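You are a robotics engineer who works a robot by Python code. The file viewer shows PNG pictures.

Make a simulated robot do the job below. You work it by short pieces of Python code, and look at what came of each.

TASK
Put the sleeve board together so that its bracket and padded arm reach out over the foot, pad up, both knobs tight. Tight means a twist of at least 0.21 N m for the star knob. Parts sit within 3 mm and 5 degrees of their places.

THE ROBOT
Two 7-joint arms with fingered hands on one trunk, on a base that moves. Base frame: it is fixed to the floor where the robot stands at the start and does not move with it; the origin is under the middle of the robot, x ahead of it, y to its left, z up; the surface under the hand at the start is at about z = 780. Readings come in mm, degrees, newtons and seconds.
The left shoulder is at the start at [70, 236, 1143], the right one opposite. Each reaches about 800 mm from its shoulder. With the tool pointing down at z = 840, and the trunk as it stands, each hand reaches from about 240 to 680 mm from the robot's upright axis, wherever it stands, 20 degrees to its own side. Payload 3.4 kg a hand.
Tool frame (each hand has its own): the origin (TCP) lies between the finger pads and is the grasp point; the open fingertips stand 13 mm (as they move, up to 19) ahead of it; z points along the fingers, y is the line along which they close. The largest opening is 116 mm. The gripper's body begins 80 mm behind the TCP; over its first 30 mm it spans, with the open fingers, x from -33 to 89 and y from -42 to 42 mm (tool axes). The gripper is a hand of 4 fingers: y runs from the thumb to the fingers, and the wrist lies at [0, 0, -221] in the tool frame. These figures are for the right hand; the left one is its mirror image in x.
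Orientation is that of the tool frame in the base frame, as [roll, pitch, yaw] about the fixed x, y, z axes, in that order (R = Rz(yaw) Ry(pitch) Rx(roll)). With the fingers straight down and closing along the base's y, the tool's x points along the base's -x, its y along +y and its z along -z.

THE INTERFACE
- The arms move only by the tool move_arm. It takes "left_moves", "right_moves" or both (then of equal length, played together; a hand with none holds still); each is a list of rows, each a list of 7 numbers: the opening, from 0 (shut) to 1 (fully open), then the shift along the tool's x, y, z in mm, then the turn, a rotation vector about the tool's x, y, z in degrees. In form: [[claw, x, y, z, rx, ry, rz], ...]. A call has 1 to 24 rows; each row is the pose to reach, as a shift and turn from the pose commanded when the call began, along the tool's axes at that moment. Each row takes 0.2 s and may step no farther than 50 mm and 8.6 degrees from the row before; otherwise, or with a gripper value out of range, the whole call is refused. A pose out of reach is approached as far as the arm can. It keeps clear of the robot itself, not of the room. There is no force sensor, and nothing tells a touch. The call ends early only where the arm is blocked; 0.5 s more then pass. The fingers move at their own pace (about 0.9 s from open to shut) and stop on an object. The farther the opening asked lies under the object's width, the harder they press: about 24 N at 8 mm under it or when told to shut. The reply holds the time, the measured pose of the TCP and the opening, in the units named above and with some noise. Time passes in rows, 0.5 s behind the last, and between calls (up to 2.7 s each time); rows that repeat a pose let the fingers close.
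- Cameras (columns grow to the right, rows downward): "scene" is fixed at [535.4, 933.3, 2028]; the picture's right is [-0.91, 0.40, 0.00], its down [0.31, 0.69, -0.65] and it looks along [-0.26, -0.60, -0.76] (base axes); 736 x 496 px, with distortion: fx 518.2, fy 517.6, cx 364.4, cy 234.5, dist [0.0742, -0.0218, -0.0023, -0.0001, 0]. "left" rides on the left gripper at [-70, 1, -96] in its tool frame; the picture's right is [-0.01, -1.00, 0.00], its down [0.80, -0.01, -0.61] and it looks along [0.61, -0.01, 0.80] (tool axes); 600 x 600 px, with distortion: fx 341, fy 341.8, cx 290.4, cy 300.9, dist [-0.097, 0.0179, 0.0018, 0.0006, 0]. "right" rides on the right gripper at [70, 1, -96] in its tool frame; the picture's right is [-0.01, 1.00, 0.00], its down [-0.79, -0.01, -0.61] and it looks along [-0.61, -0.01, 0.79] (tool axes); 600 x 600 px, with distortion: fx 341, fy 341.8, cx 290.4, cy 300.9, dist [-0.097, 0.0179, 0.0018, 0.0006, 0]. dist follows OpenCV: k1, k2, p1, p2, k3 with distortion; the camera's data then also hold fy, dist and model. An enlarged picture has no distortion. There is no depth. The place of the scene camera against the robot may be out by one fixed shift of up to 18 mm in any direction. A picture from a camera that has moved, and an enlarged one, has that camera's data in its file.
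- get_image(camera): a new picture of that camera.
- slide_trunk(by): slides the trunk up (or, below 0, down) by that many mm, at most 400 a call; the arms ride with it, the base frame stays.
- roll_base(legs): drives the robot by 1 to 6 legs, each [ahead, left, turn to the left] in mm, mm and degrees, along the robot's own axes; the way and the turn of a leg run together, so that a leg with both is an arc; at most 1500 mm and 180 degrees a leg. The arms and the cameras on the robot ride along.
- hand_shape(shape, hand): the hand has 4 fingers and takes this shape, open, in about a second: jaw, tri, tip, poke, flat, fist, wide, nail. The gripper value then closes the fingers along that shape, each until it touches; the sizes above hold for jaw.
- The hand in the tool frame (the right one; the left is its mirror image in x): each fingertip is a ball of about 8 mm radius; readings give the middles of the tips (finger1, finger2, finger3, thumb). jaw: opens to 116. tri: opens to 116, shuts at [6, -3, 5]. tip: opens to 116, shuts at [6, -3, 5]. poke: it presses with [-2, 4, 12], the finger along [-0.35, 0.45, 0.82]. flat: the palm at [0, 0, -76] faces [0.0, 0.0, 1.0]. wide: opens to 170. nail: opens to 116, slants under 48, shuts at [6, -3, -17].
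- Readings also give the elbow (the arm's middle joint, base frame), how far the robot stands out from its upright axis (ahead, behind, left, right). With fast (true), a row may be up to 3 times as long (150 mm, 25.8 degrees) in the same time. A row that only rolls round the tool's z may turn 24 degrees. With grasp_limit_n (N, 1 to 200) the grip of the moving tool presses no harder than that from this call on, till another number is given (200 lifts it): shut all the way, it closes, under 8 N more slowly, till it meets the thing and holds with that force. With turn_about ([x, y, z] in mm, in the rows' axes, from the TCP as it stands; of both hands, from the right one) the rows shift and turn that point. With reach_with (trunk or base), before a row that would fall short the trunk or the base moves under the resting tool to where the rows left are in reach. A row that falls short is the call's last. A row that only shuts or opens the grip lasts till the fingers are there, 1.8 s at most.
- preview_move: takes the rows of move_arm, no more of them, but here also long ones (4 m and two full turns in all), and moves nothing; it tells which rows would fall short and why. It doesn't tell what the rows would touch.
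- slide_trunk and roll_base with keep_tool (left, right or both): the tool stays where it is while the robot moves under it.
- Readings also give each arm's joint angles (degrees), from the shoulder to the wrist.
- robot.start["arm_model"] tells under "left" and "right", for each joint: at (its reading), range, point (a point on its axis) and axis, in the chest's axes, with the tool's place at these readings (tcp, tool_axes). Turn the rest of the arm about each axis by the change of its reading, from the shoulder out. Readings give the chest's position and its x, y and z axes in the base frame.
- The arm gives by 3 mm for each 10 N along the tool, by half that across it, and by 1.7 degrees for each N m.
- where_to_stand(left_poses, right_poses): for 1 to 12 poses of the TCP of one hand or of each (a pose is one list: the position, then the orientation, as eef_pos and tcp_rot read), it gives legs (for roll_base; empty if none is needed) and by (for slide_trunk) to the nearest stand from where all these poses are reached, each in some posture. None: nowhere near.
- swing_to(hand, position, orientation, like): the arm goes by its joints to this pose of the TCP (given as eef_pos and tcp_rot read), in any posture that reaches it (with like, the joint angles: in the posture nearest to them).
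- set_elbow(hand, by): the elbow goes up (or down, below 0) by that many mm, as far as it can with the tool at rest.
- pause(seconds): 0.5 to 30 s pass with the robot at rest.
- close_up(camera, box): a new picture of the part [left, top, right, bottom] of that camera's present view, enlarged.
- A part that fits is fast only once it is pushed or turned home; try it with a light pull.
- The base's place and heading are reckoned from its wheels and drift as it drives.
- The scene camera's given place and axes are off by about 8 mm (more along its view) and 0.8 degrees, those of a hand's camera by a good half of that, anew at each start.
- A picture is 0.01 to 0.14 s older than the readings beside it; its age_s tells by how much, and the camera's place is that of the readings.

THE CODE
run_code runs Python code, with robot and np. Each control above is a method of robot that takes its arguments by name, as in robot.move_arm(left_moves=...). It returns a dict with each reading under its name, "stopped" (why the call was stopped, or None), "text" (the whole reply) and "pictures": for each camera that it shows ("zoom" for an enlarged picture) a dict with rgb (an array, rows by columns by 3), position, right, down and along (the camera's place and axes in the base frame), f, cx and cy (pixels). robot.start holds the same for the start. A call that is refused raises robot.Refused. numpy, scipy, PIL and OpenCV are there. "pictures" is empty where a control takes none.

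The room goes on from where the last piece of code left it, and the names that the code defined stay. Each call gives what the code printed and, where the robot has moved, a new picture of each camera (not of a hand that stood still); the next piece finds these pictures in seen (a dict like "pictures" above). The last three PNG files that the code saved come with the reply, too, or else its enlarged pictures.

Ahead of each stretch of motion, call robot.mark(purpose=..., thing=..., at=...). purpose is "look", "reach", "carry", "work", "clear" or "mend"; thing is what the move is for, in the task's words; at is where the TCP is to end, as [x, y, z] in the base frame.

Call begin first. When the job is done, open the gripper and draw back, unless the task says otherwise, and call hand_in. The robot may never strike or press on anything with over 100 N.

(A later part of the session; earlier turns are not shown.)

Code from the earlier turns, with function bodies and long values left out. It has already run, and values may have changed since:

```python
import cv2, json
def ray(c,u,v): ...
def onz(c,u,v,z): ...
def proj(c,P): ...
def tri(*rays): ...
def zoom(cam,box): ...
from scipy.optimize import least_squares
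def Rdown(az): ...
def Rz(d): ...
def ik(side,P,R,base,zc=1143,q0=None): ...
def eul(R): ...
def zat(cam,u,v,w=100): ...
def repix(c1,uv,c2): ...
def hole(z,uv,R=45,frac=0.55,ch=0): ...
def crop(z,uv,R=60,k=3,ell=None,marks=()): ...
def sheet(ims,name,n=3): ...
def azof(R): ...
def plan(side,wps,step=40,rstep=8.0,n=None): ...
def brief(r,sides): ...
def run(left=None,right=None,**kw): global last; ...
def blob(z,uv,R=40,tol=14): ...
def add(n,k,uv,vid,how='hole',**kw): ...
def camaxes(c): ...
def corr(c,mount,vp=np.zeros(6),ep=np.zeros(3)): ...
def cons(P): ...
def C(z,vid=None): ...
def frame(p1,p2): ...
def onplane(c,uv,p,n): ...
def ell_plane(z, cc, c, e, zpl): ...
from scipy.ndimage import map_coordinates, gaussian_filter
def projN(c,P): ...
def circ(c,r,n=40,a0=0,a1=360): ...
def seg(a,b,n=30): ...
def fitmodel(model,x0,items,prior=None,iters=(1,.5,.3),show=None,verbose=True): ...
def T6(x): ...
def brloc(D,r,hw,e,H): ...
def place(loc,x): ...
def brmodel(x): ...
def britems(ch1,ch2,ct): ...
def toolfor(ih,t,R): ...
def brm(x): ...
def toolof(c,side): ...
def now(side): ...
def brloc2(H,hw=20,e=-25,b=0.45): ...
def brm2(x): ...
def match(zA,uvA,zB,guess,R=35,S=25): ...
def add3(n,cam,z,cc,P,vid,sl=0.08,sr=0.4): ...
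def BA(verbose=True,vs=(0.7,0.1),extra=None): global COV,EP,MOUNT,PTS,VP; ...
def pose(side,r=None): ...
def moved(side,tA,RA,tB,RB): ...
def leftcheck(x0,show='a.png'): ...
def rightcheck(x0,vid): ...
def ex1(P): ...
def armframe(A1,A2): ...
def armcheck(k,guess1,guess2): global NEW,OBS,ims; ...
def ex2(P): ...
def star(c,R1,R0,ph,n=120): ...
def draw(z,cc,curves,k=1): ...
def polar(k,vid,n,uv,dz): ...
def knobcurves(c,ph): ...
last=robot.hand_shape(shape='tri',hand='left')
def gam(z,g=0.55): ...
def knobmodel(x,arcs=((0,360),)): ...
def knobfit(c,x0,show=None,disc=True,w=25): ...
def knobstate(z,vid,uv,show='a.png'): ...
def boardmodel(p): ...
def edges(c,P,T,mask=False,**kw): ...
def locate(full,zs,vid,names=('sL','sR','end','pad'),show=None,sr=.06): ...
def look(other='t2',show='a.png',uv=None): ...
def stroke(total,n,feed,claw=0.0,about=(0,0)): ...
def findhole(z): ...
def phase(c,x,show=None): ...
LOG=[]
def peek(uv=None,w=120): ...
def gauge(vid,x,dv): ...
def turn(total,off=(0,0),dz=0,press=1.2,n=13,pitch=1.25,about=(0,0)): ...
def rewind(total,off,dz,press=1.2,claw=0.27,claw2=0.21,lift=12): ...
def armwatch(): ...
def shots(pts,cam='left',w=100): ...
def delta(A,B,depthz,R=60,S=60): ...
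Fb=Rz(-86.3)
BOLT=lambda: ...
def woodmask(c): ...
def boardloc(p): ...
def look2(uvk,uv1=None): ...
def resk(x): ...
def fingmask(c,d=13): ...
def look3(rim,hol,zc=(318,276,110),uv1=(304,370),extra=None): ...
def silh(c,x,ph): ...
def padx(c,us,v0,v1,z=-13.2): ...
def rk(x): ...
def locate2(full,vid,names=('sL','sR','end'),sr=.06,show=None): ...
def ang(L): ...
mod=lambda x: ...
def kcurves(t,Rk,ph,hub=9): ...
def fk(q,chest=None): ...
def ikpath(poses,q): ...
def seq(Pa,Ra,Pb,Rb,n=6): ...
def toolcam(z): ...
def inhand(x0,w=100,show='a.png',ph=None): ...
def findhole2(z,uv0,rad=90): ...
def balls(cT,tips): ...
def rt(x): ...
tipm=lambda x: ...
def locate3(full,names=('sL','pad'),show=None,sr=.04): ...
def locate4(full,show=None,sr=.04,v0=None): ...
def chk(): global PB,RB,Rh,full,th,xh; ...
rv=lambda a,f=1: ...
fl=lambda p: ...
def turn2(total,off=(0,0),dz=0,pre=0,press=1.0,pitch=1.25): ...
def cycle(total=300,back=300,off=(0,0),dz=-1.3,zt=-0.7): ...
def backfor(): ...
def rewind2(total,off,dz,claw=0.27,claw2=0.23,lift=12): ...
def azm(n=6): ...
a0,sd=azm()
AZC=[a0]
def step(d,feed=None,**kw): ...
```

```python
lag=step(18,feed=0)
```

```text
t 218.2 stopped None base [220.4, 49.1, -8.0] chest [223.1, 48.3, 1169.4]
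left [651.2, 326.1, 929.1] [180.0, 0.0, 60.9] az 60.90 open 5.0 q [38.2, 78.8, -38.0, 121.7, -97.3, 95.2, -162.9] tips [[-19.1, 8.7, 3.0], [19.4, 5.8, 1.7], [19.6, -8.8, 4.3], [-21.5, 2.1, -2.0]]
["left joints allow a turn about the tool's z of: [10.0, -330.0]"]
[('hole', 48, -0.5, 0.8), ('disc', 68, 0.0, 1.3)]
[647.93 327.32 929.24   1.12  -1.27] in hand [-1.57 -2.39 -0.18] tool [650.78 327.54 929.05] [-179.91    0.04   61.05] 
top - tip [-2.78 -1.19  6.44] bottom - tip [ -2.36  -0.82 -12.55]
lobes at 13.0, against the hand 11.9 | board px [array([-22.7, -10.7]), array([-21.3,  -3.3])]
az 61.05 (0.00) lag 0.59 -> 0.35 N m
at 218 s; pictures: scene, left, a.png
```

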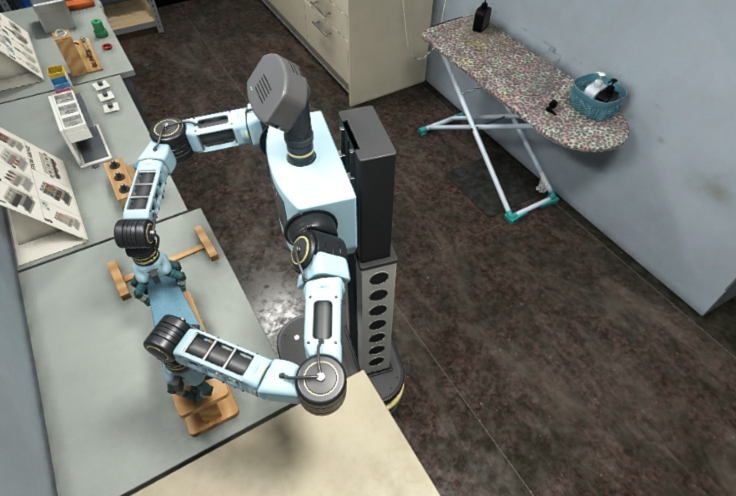

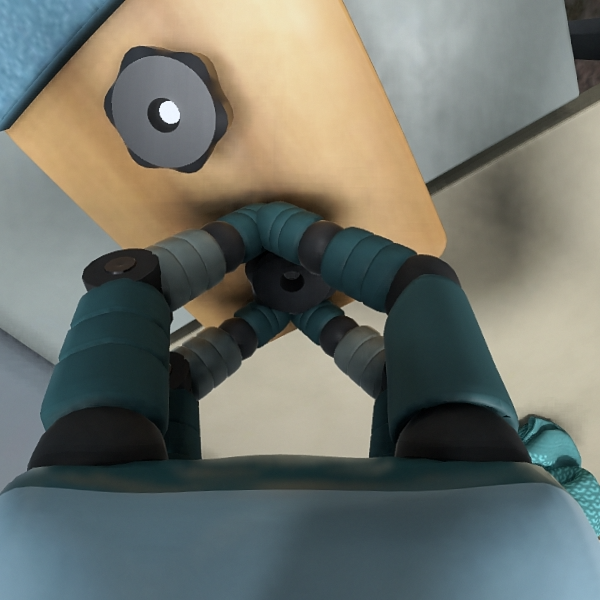

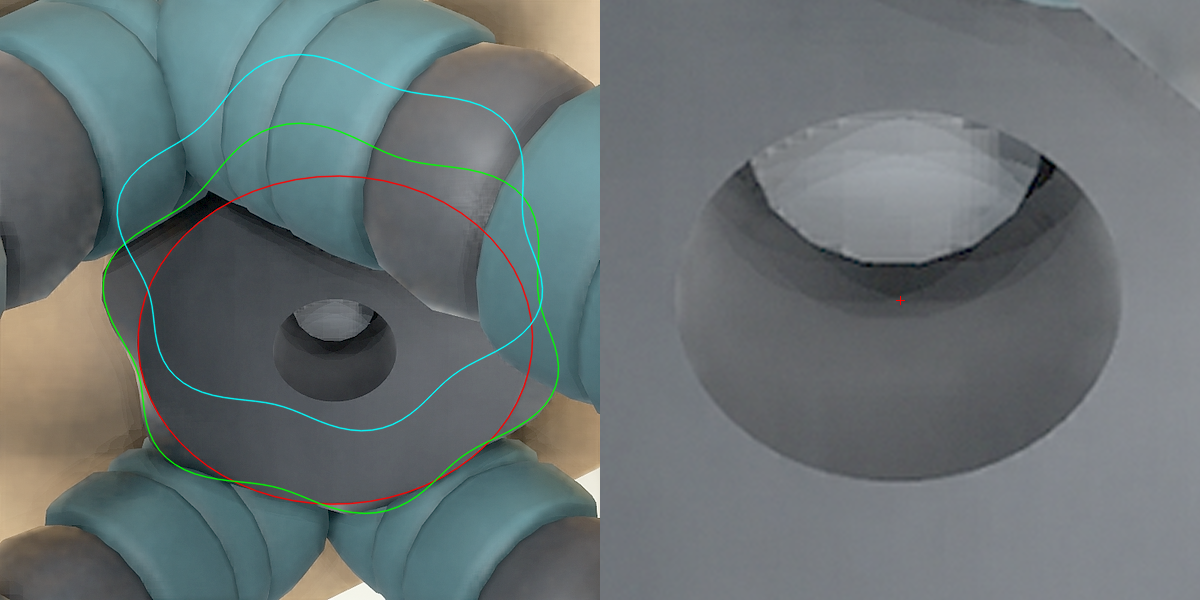

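```python
def rewind3(total,off,dz,claw=0.27,claw2=0.23,lift=15):
    rows=[[0.03,0,0,-4,0,0,0],[0.04,0,0,-11,0,0,0],[0.12,off[0]*.5,off[1]*.5,-lift,0,0,0],[claw,off[0],off[1],-lift,0,0,-8]]
    n=int(np.ceil((total-16)/23.8))
    for i in range(1,n+1): rows.append([claw,off[0],off[1],-lift,0,0,-8-(total-16)*i/n])
    return rows+[[claw2,off[0],off[1],dz*.3-lift*.7,0,0,-total],[claw2,off[0],off[1],dz,0,0,-total]]
run(left=rewind3(192,(0,-0.5),-1.2))
x,ih=peek(); azS=azof(LOG[-1][4]); print('cmd',AZC[0]+192,'meas',azS%360)
```

```text
t 221.6 stopped None base [220.4, 49.1, -8.0] chest [221.0, 48.8, 1165.2]
left [649.4, 326.5, 931.3] [-179.8, 0.0, -107.4] az -107.40 open 27.6 q [40.6, 79.5, -39.4, 122.1, -96.2, 95.3, 29.2] tips [[-18.7, 20.1, 3.7], [18.4, 20.6, 3.5], [19.1, -22.3, 4.6], [-17.3, -20.6, 4.3]]
["left joints allow a turn about the tool's z of: [200.0, -140.0]"]
[('hole', 47, -1.3, 0.3), ('disc', 82, 0.2, 0.3)]
[645.54 330.48 928.8    0.15   0.07] in hand [-0.79  4.34  2.03] tool [649.44 328.44 930.84] [-179.81   -0.03 -107.25] 
top - tip [-5.17  1.97  6.  ] bottom - tip [ -5.19   2.02 -13.  ]
lobes at 13.5, against the hand 0.8 | board px [array([-11.4, -10.1]), array([-22.6, -25.3])]
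cmd 252.4610664101667 meas 252.74802586578886
at 222 s; pictures: scene, left, a.png
```

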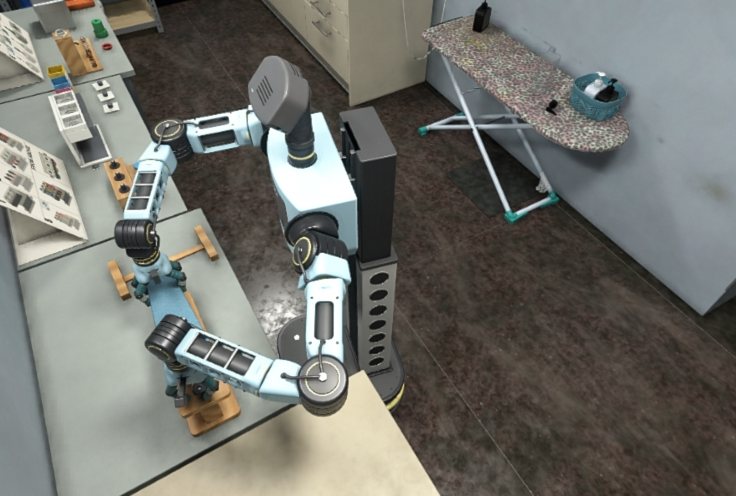

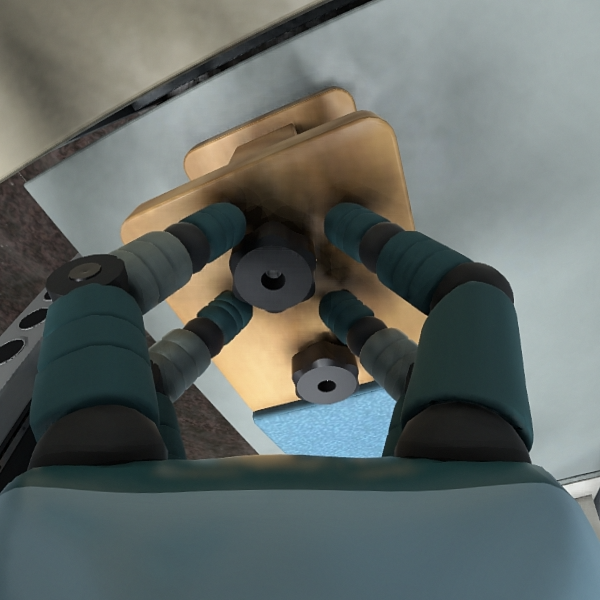

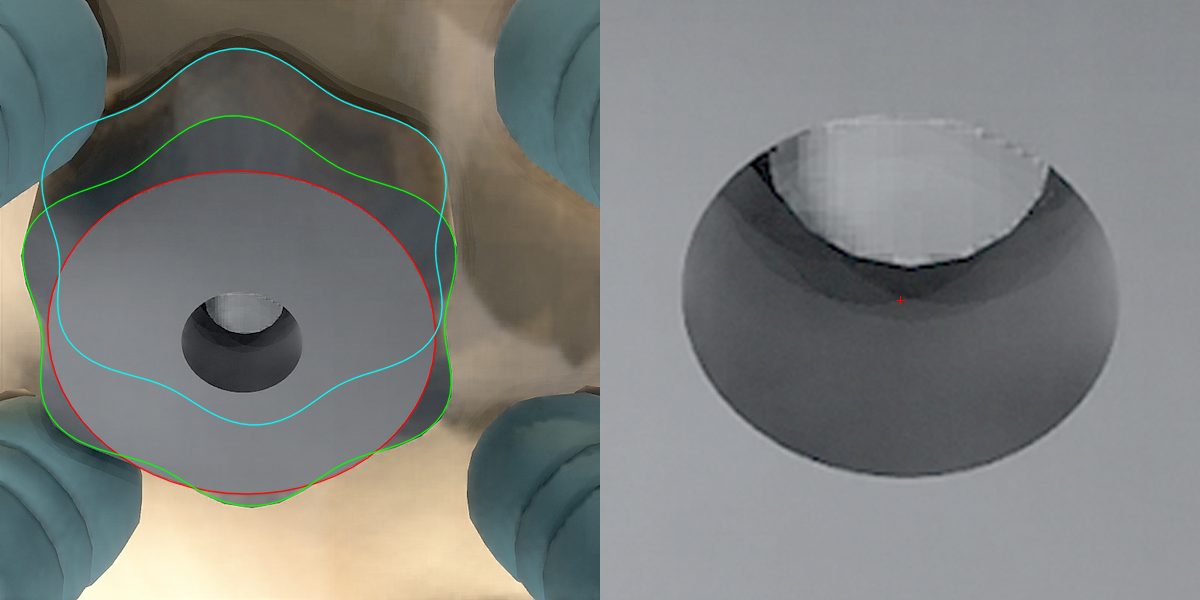

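```python
AZC[0]=252.46
run(left=[[0.23,0.3,4.3,1.2,0,0,0],[0.0,0.3,4.3,1.2,0,0,0]]+[[0.0,0.3,4.3,1.5,0,0,a] for a in (6,17,28,40)])
AZC[0]-=40
x,ih=peek(); a=azof(LOG[-1][4]); print('lag',(a-AZC[0]+180)%360-180)
```

```text
t 224.4 stopped None base [220.3, 49.1, -7.9] chest [220.7, 49.2, 1165.1]
left [643.3, 330.0, 927.2] [-179.7, 0.1, -147.2] az -147.20 open 7.6 q [39.6, 81.1, -39.6, 123.1, -95.8, 93.7, -10.8] tips [[-19.7, 10.0, 2.8], [19.1, 2.0, 1.3], [19.3, -4.9, 2.4], [-21.7, -5.2, 1.4]]
["left joints allow a turn about the tool's z of: [160.0, -180.0]"]
[('hole', 48, -1.1, 0.9), ('disc', 86, 0.1, 1.0)]
[648.37 329.18 930.08   0.38  -0.24] in hand [-2.74 -2.04 -1.55] tool [644.97 329.41 928.51] [-179.65    0.24 -147.21] 
top - tip [-2.34  0.67  7.28] bottom - tip [ -2.26   0.79 -11.72]
lobes at 0.0, against the hand 27.2 | board px [array([-25.3, -25.3]), array([-25.3, -25.3])]
lag 0.3268033848081586
at 224 s; pictures: scene, left, a.png
```

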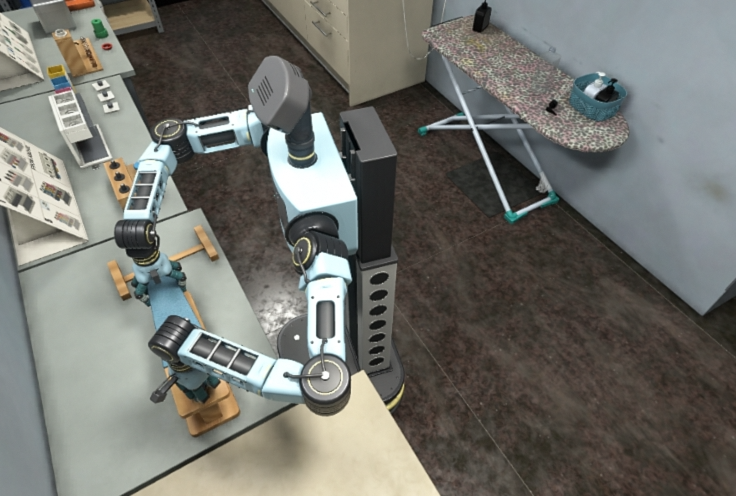

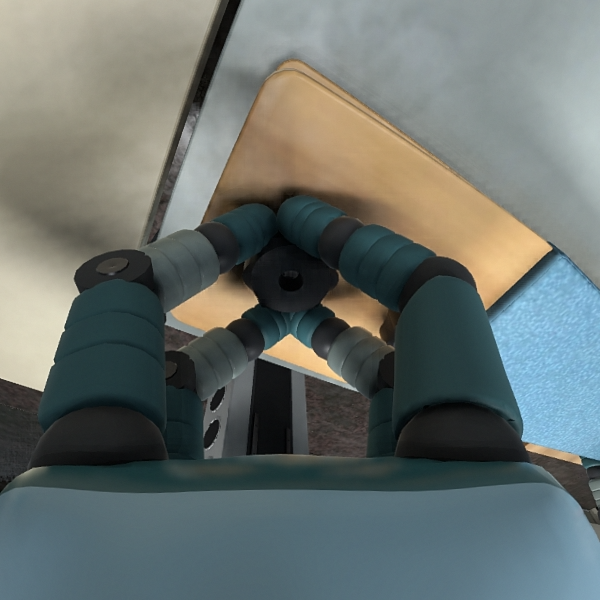

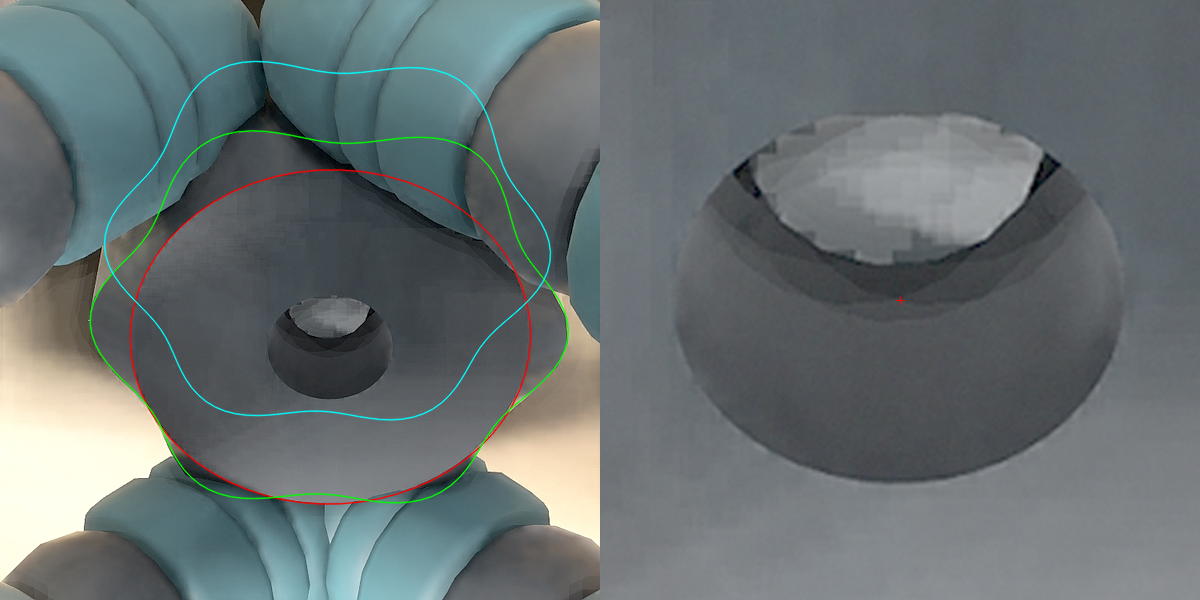

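```python
def rel_rows(wps):
    return [[float(cl)]+[float(a) for a in p]+[0,0,float(r)] for cl,p,r in wps]
k0=np.array([-1.6,-1.0,0]); back=29
tgt=k0-Rz(-back)@np.array([17.6,0.4,0])
rows=rel_rows([(0.03,(0,0,-4),0),(0.04,(0,0,-12),0),(0.12,(0,0,-17),-5),(0.30,(0,0,-17),-13),(0.34,tgt*.6+[0,0,-15],-21),(0.34,tgt+[0,0,-10],-back)])
robot.mark(purpose='reach',thing='second star knob',at=[655.0,345.0,930.0])
run(left=rows); AZC[0]+=back
xh,th,Rh,full=inhand([17.6,0.4,9,0,0],w=130)
P,R=pose('left'); print(P+R@th,azof(R)%360,AZC[0])
```

```text
t 226.2 stopped None base [220.4, 49.1, -7.9] chest [221.0, 48.3, 1165.2]
left [654.4, 345.6, 940.5] [-179.9, 0.1, -118.1] az -118.10 open 38.9 q [40.4, 81.5, -38.0, 119.9, -94.5, 95.4, 14.7] tips [[-18.5, 28.7, 5.3], [19.5, 28.5, 5.0], [19.3, -27.6, 5.6], [-18.9, -28.3, 4.5]]
["left joints allow a turn about the tool's z of: [180.0, -150.0]"]
[('hole', 40, -1.0, 0.4), ('disc', 89, 0.2, 1.1)]
top in hand [16.62 -3.09 10.7 ] tilts [-0.34  0.38] axis [-0.01 -0.01 -1.  ] lobes (about the axis, from tool x) -2.0
[650.7 328.4 928.5] 242.02453738736654 241.46
at 226 s; pictures: scene, left, a.png
```

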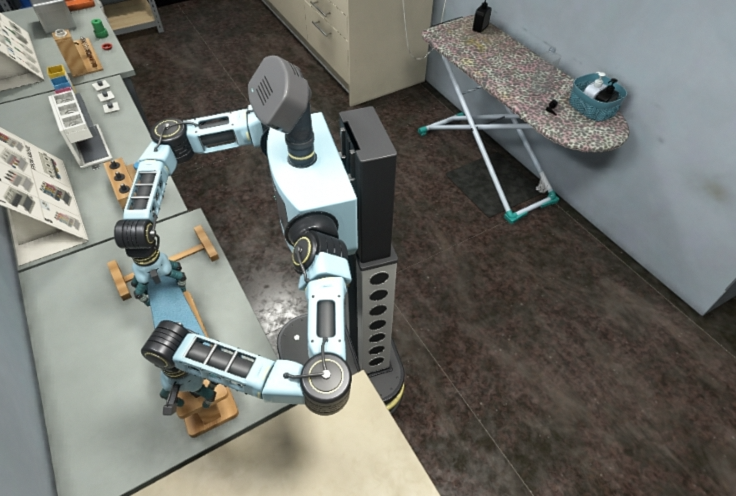

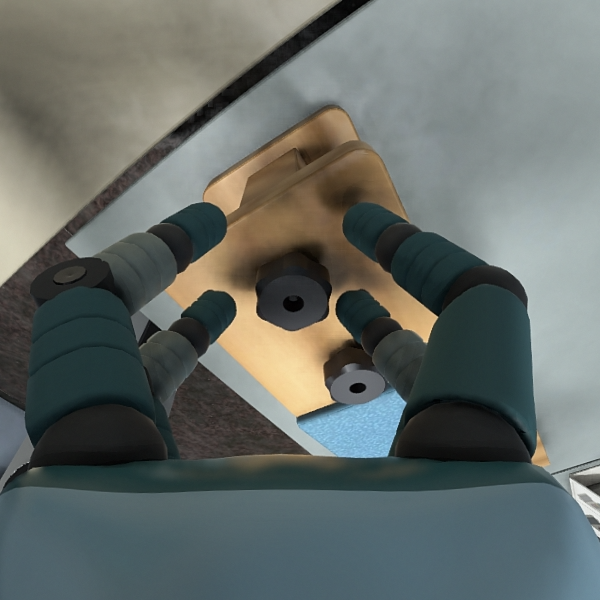

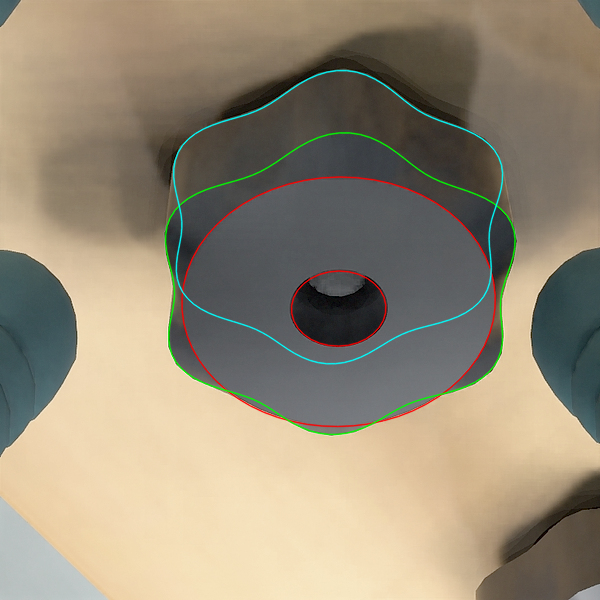

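```python
o=[-1.2,-3.4,11.3]
robot.mark(purpose='work',thing='second star knob',at=[664.0,340.0,929.5])
rows=[[0.32,o[0],o[1],5,0,0,0],[0.30]+o+[0,0,0],[0.0]+o+[0,0,0]]+[[0.0]+o+[0,0,a] for a in (5,10,15,20)]
run(left=rows,turn_about=[17.8,0.3,0]); AZC[0]-=20
def st(x0=None):
    global xh,th,Rh,full
    xh,th,Rh,full=inhand(xh if x0 is None else x0,w=130)
    P,R=pose('left'); print('knob',P+R@th,'az %.2f cmd %.2f lag %.2f'%(azof(R)%360,AZC[0]%360,(azof(R)-AZC[0]+180)%360-180))
st([17.8,0.3,-0.6,0,0])
```

```text
t 233.3 stopped None base [220.4, 49.1, -7.9] chest [221.0, 48.4, 1165.2]
left [663.2, 340.7, 928.6] [-180.0, -0.1, -137.8] az -137.80 open 6.1 q [40.5, 78.2, -39.1, 117.8, -97.0, 95.9, -5.0] tips [[-18.9, 6.0, 4.7], [19.4, 21.5, 4.2], [18.6, -20.6, 3.1], [-17.7, -3.3, 4.3]]
["left joints allow a turn about the tool's z of: [160.0, -180.0]"]
[('hole', 40, -1.2, 0.3), ('disc', 88, 0.2, 0.9)]
top in hand [16.89  0.21 -1.15] tilts [-0.2  -0.21] axis [ 0. -0. -1.] lobes (about the axis, from tool x) 13.0
knob [651.9 329.9 929.2] az 222.21 cmd 221.46 lag 0.75
at 234 s; pictures: scene, left, a.png
```

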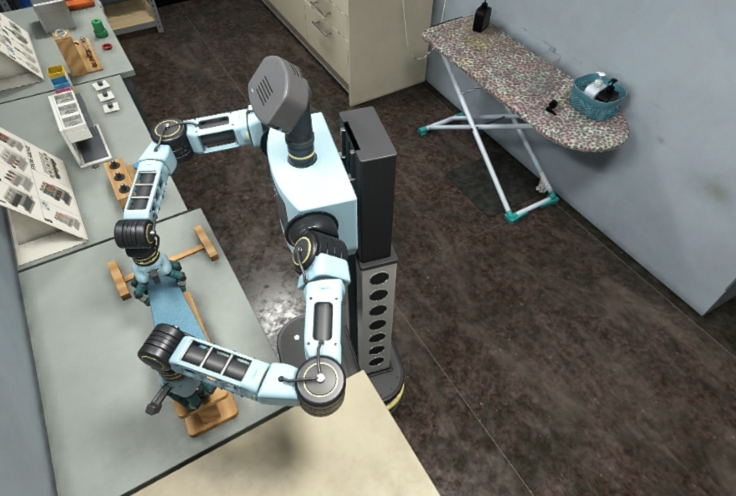

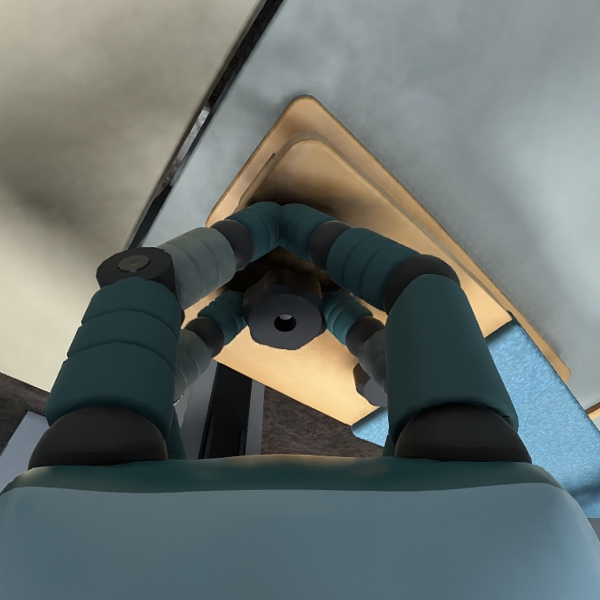

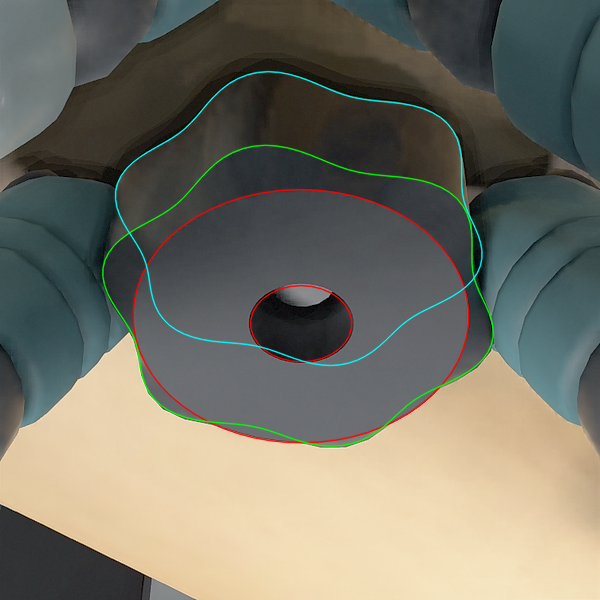

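```python
fullL0=full
run(left=[[0.0,0,0,0,0,0,a] for a in (6,12)],turn_about=[17.0,0.2,0]); AZC[0]-=12
st(); fullL1=full
```

```text
t 237.1 stopped None base [220.4, 49.1, -8.0] chest [221.1, 48.4, 1165.2]
left [664.8, 336.9, 928.8] [-179.8, 0.0, -149.6] az -149.60 open 6.1 q [40.9, 77.5, -39.3, 117.7, -97.3, 96.0, -16.4] tips [[-18.9, 6.0, 4.7], [19.4, 21.5, 4.2], [18.6, -20.6, 3.1], [-17.7, -3.3, 4.3]]
["left joints allow a turn about the tool's z of: [150.0, -190.0]"]
[('hole', 40, -1.1, 0.6), ('disc', 90, 0.1, 0.9)]
top in hand [16.42  0.22 -1.19] tilts [-0.44 -0.12] axis [ 0.   -0.01 -1.  ] lobes (about the axis, from tool x) 16.0
knob [650.9 329.6 929.9] az 210.58 cmd 209.46 lag 1.12
at 238 s; pictures: scene, left, a.png
```

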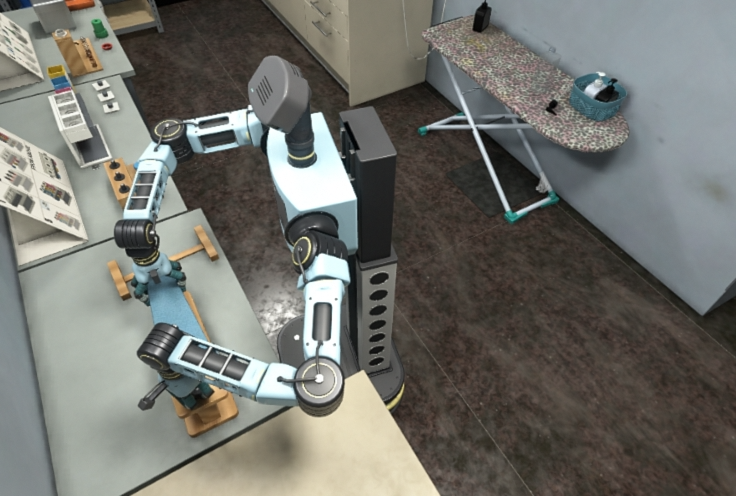

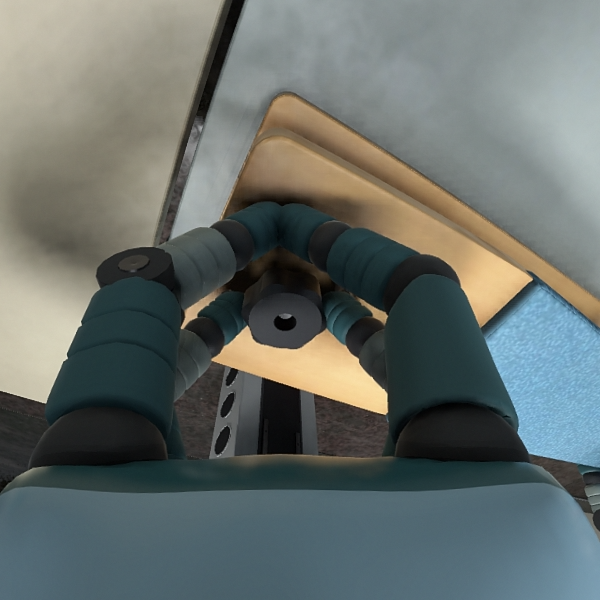

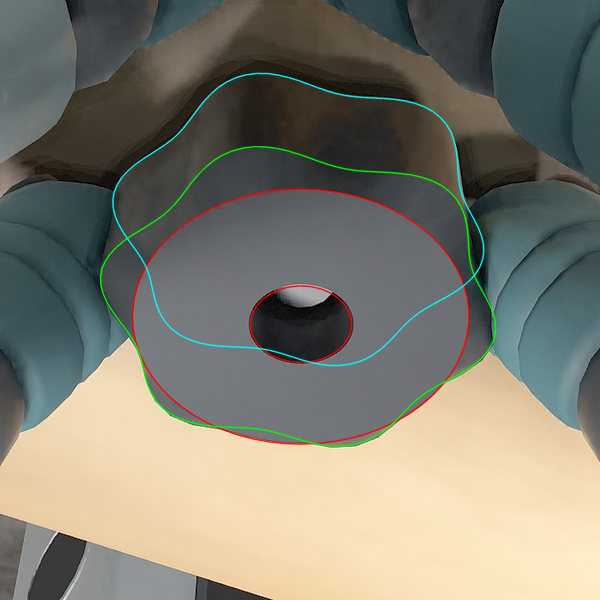

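```python
run(left=[[0.0,0,0,0,0,0,a] for a in (5,10)],turn_about=[16.8,0.2,0]); AZC[0]-=10
st(); fullL2=full; qL=last['left_joint angles']
```

```text
t 240.8 stopped None base [220.4, 49.1, -7.9] chest [221.1, 48.4, 1165.1]
left [665.4, 333.6, 928.4] [-180.0, -0.1, -159.5] az -159.50 open 6.1 q [41.5, 76.5, -39.6, 117.5, -97.9, 96.8, -25.8] tips [[-18.9, 6.0, 4.7], [19.4, 21.5, 4.2], [18.6, -20.6, 3.1], [-17.7, -3.3, 4.3]]
["left joints allow a turn about the tool's z of: [140.0, -200.0]"]
[('hole', 40, -1.1, 0.4), ('disc', 90, 0.2, 0.9)]
top in hand [16.4   0.38 -1.11] tilts [-0.16 -0.01] axis [ 0. -0. -1.] lobes (about the axis, from tool x) 18.0
knob [651.1 330.2 929.3] az 200.69 cmd 199.46 lag 1.23
at 242 s; pictures: scene, left, a.png
```

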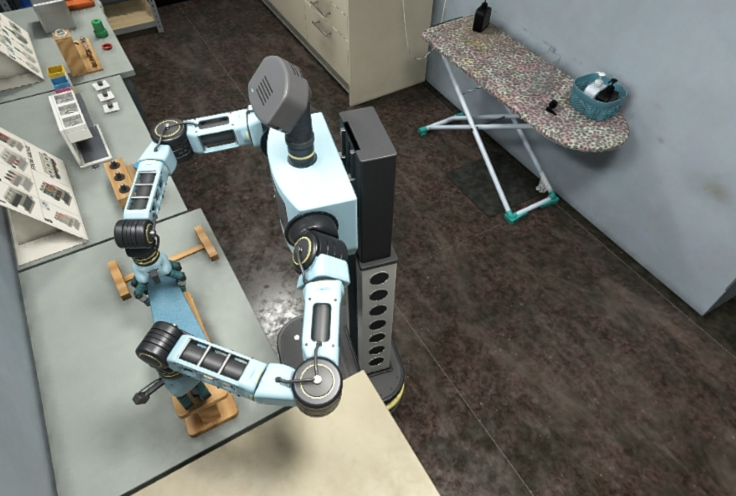

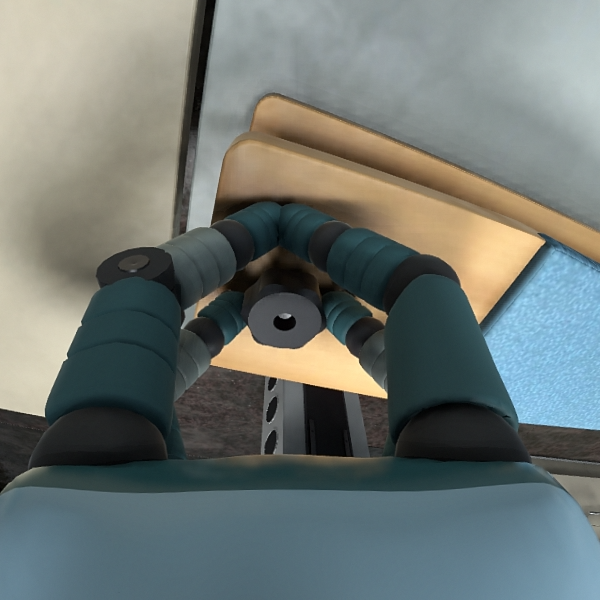

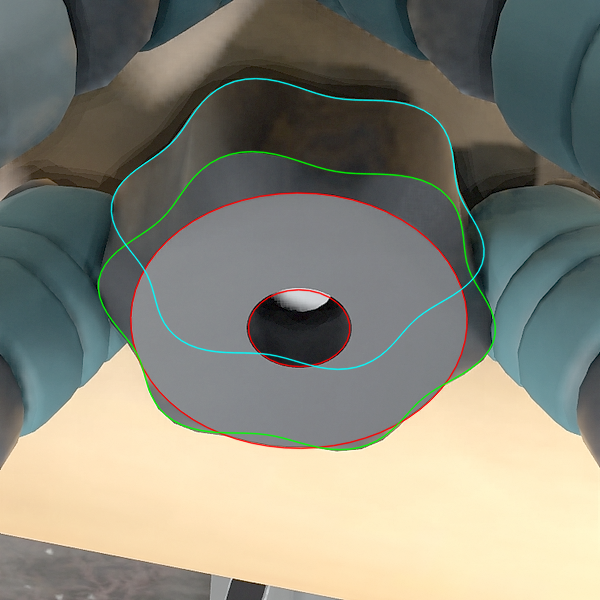

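```python
fullL2=robot.get_image(camera='left')['pictures']['left']; fullL2['cam']='left'
robot.mark(purpose='clear',thing='second star knob',at=[665.4,333.6,928.5])
run(left=[[0.33,0,0,0,0,0,0]])
st(); fullU=full; print(np.array(last['left_joint angles'])-qL)
sheet([fullL2['rgb'],fullU['rgb']],'b.png',2)
```

```text
t 245.0 stopped None base [220.4, 49.1, -8.0] chest [221.2, 47.5, 1164.6]
left [665.6, 333.3, 928.5] [-180.0, -0.1, -160.0] az -160.00 open 38.1 q [41.5, 76.5, -39.6, 117.5, -97.9, 96.8, -26.4] tips [[-19.6, 26.9, 5.9], [18.7, 28.0, 4.3], [18.7, -27.9, 4.2], [-17.9, -26.6, 4.9]]
["left joints allow a turn about the tool's z of: [140.0, -200.0]"]
[('hole', 40, -1.1, 0.4), ('disc', 89, 0.1, 0.8)]
top in hand [16.45  0.59 -0.97] tilts [-0.19 -0.  ] axis [ 0. -0. -1.] lobes (about the axis, from tool x) 20.0
knob [651.6 328.  929.2] az 200.02 cmd 199.46 lag 0.56
[ 0.   0.   0.   0.   0.   0.  -0.6]
at 245 s; pictures: scene, left, a.png, b.png
```

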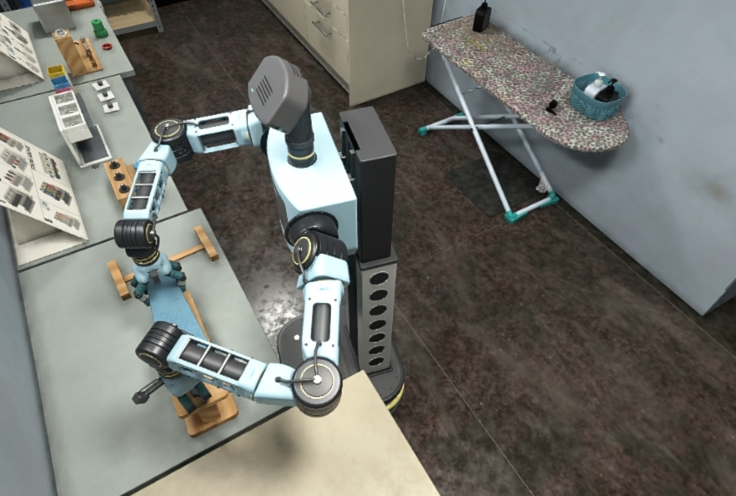

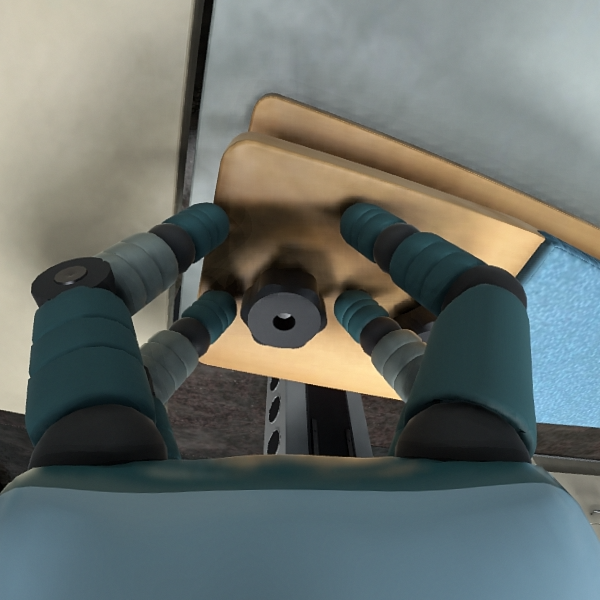

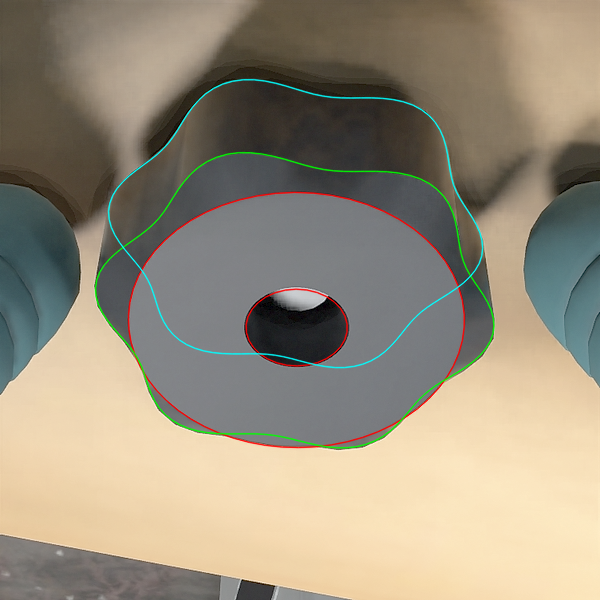

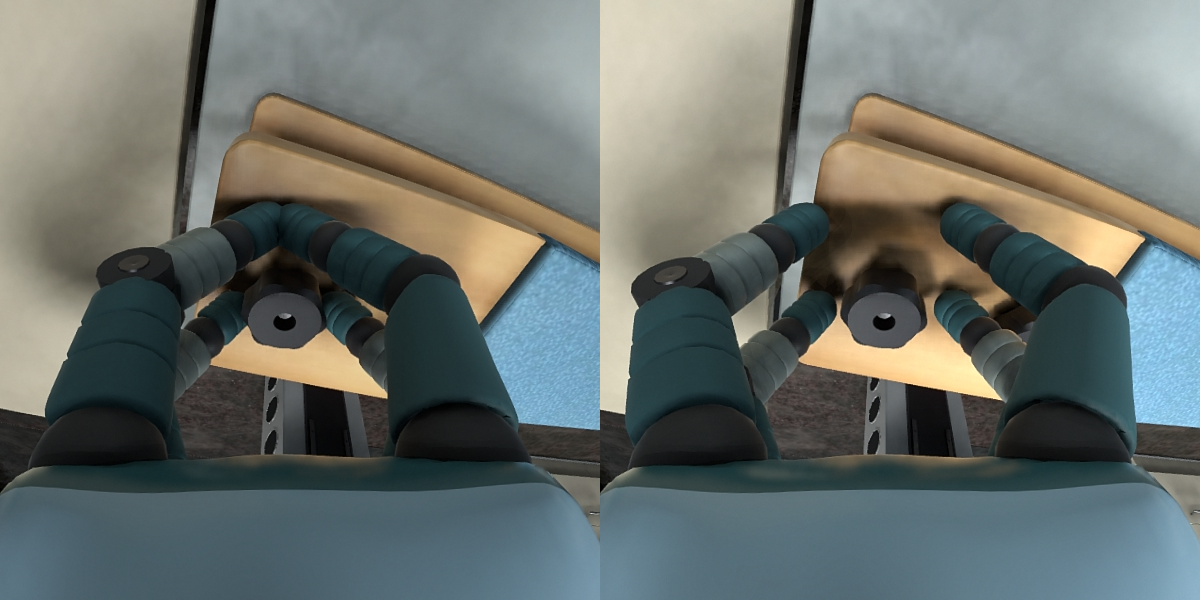

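```python
def springback(fa,fb,show=None):
    """turn of the hand about its z between two pictures, from the surroundings"""
    ca=toolcam(fa); P,R=toolof(fa,'left')
    def teal(im):
        h=cv2.cvtColor(im,cv2.COLOR_RGB2HSV); m=((h[...,0]>80)&(h[...,0]<105)&(h[...,1]>70)&(h[...,2]<170)).astype(np.uint8); return m
    A,B=[cv2.GaussianBlur(cv2.cvtColor(gam(f,.6),cv2.COLOR_RGB2GRAY),(0,0),1.0) for f in (fa,fb)]
    mask=np.ones((600,600),np.uint8); mask[195:,20:545]=0; mask[365:445,205:375]=1; mask[445:]=0
    # fit a rigid turn + shift of the tool, with the depth from the heights of wood, table and floor
    gx,gy=cv2.Sobel(A,cv2.CV_32F,1,0)/8,cv2.Sobel(A,cv2.CV_32F,0,1)/8; g=np.hypot(gx,gy)
    vv,uu=np.nonzero((g>2.5)&(mask>0)); s=(uu>5)&(uu<594)&(vv>5); uu,vv=uu[s][::2],vv[s][::2]
    rays=np.array([ray(ca,u,v)[1] for u,v in zip(uu,vv)]); o=ca['position']
    cB=C(fa); PB_=np.array([onz(cB,u,v,909.) for u,v in zip(uu,vv)]); loc=(PB_-KB)@Fb
    wood=(loc[:,0]>-40)&(np.abs(loc[:,1])<60)
    zt=np.where(wood,P[2]-909,np.where(vv>360,P[2]-300,P[2]-785))
    X=o+rays*((zt-o[2])/rays[:,2])[:,None]
    Af=A.astype(float); Bf=B.astype(float); a0=Af[vv,uu]
    def res(x):
        uv=projN(ca,(X-np.r_[x[1:3],x[5]])@Rz(x[0])); return map_coordinates(Bf,uv[:,::-1].T,order=1,mode='nearest')*x[3]+x[4]-a0
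    s_=least_squares(res,[0.3,0,0,1,0,0],loss='soft_l1',f_scale=3,diff_step=None,x_scale=[.1,.1,.1,.01,1,.1])
    print('turn %.2f deg, shift'%s_.x[0],np.round(s_.x[[1,2,5]],2).tolist(),'-> %.2f N m'%(s_.x[0]/1.7),len(uu)); return s_.x
KB=np.array([651,329,909.]); _=springback(fullL2,fullU)
```

```text
turn 0.57 deg, shift [0.01, -0.43, -0.17] -> 0.33 N m 10425
at 245 s; pictures: none, as the robot has not moved
```

```python
P,R=pose('left')
d=R.T@(Fb@[64,0,0]); tgt=np.array([th[0]-17.3+d[0],th[1]-0.3+d[1],0]); print(tgt)
rows=rel_rows([(0.33,(0,0,-12),0),(0.33,tgt*.08+[0,0,-24],0.5),(0.33,tgt*.55+[0,0,-27],2.5),(0.32,tgt*.97+[0,0,-24],4.5),(0.32,tgt+[0,0,-12],5)])
robot.mark(purpose='reach',thing='first star knob',at=[672.0,269.5,929.5])
run(left=rows,turn_about=[17.3,0.3,0]); AZC[0]-=5
st([17.3,0.3,11,0,0])
```

```text
[ 17.1 -61.1   0. ]
t 246.8 stopped None base [220.4, 49.1, -8.0] chest [221.3, 47.3, 1165.1]
left [670.1, 269.2, 940.4] [-179.9, 0.0, -165.1] az -165.10 open 37.9 q [51.6, 64.8, -46.8, 118.1, -100.5, 103.4, -21.3] tips [[-19.6, 26.9, 5.9], [18.2, 27.3, 4.9], [19.2, -27.3, 6.1], [-17.9, -26.6, 4.9]]
["left joints allow a turn about the tool's z of: [150.0, -190.0]"]
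[('hole', 40, -1.1, 0.2), ('disc', 90, 0.1, 0.7)]
top in hand [16.59  0.19 11.22] tilts [-0.28  0.26] axis [-0. -0. -1.] lobes (about the axis, from tool x) 6.0
knob [654.5 265.9 927.5] az 194.93 cmd 194.46 lag 0.47
at 247 s; pictures: scene, left, a.png
```

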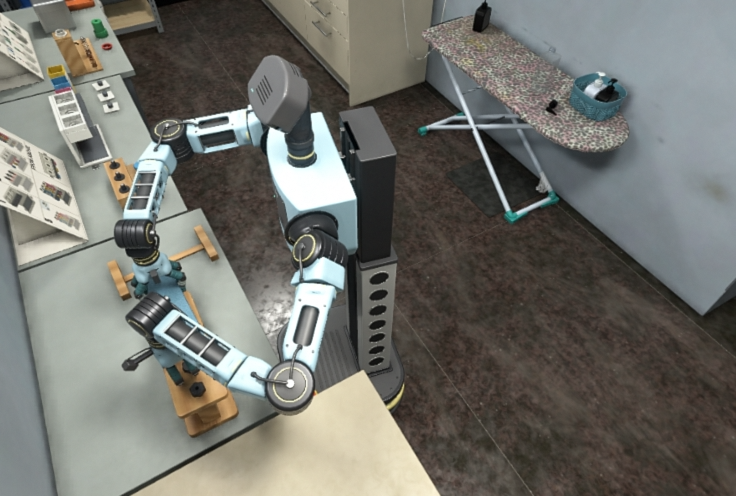

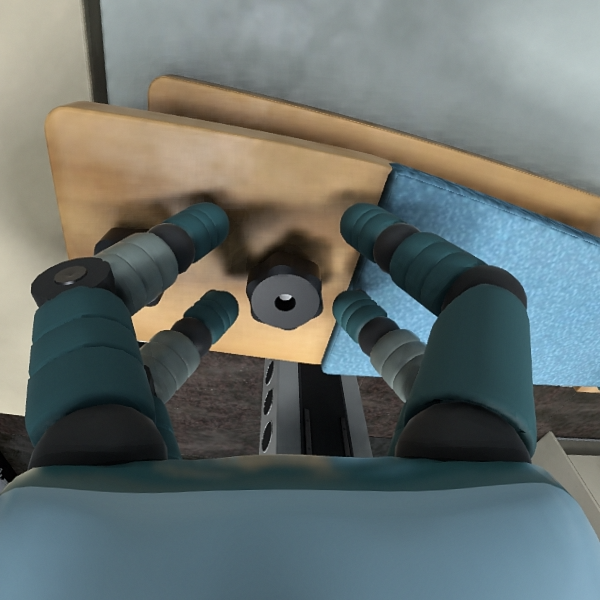

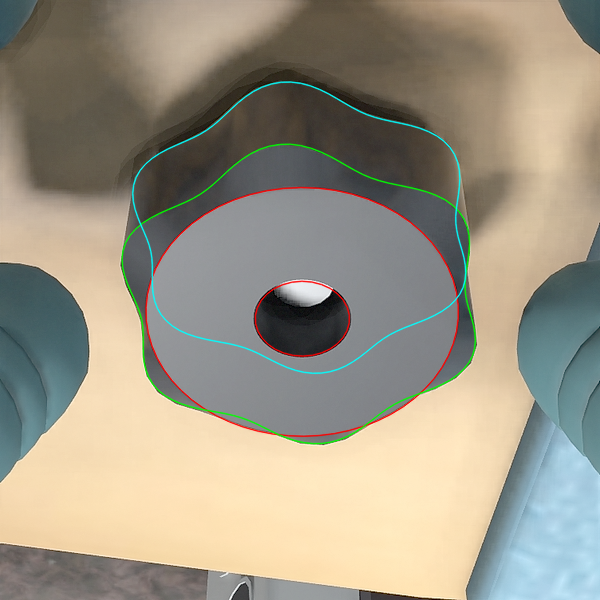

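```python
o=[-0.6,-0.1,11.8]
robot.mark(purpose='work',thing='first star knob',at=[671.0,262.0,929.0])
rows=[[0.28,o[0],o[1],5,0,0,0],[0.28]+o+[0,0,0],[0.0]+o+[0,0,0]]+[[0.0]+o+[0,0,a] for a in (6,12,18,25)]
run(left=rows,turn_about=[17.1,0.3,0]); AZC[0]-=25
st([17,0.3,-0.8,0,0])
```

```text
t 253.8 stopped None base [220.4, 49.1, -8.0] chest [221.5, 48.0, 1164.9]
left [673.3, 261.9, 928.4] [180.0, 0.3, 170.3] az 170.30 open 5.9 q [51.9, 63.5, -49.1, 117.5, -102.3, 102.1, -45.2] tips [[-18.6, 8.0, 4.0], [19.2, 19.3, 3.9], [19.5, -21.1, 4.2], [-17.9, -3.5, 3.9]]
["left joints allow a turn about the tool's z of: [120.0, -220.0]"]
[('hole', 40, -1.0, 0.8), ('disc', 90, 0.1, 0.8)]
top in hand [20.09 -0.2  -0.86] tilts [0.08 0.24] axis [-0.  0. -1.] lobes (about the axis, from tool x) -30.0
knob [655.3 265.7 929.8] az 170.36 cmd 169.46 lag 0.90
at 254 s; pictures: scene, left, a.png
```

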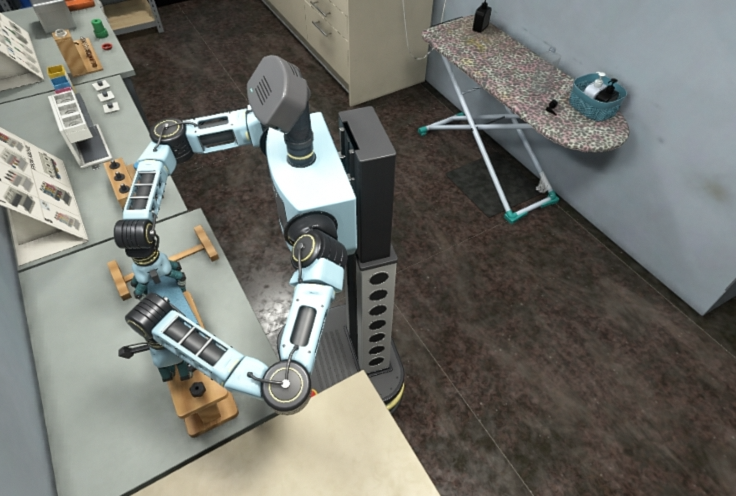

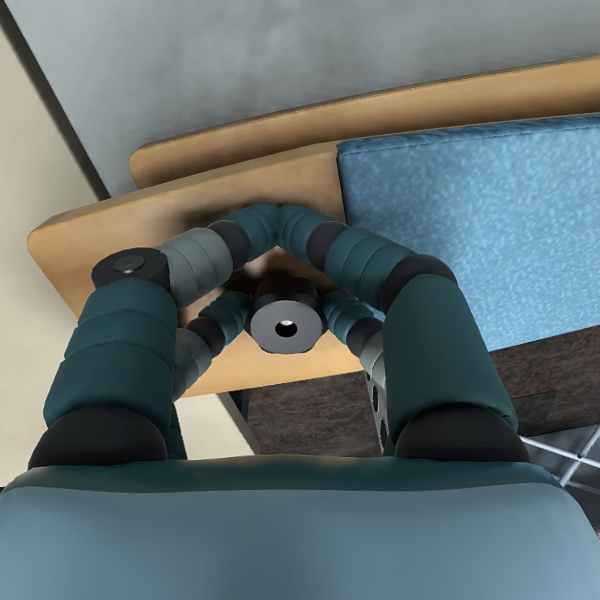

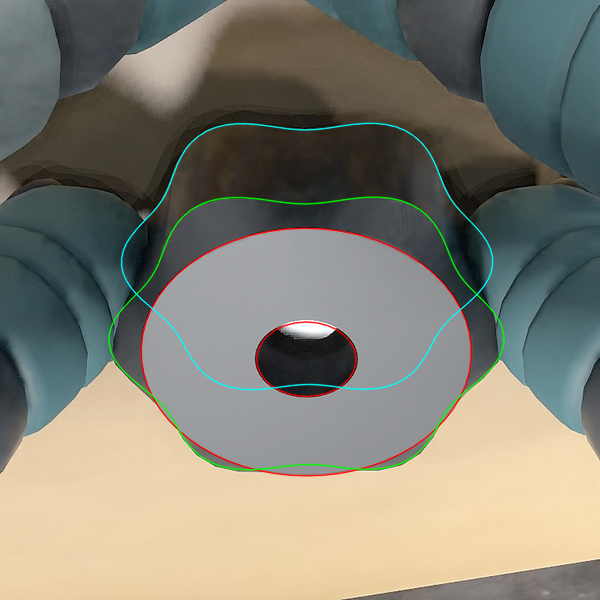

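```python
run(left=[[0.0,0,0,0,0,0,a] for a in (6,12)],turn_about=[18.0,0.1,0]); AZC[0]-=12
st(); fullL3=full; qL=last['left_joint angles']
```

```text
t 254.8 stopped None base [220.4, 49.1, -7.9] chest [221.2, 47.8, 1164.9]
left [673.5, 257.5, 928.2] [-180.0, 0.4, 158.3] az 158.30 open 5.8 q [52.4, 63.3, -49.7, 117.7, -102.1, 101.9, -56.6] tips [[-18.6, 8.0, 4.0], [19.2, 19.3, 3.9], [19.5, -21.1, 4.2], [-17.9, -3.5, 3.9]]
["left joints allow a turn about the tool's z of: [110.0, -230.0]"]
[('hole', 40, -1.0, 0.3), ('disc', 90, 0.2, 0.7)]
top in hand [19.93 -0.47 -0.58] tilts [-0.07  0.34] axis [-0.01 -0.   -1.  ] lobes (about the axis, from tool x) -17.0
knob [655.4 265.4 928.2] az 158.37 cmd 157.46 lag 0.91
at 255 s; pictures: scene, left, a.png
```

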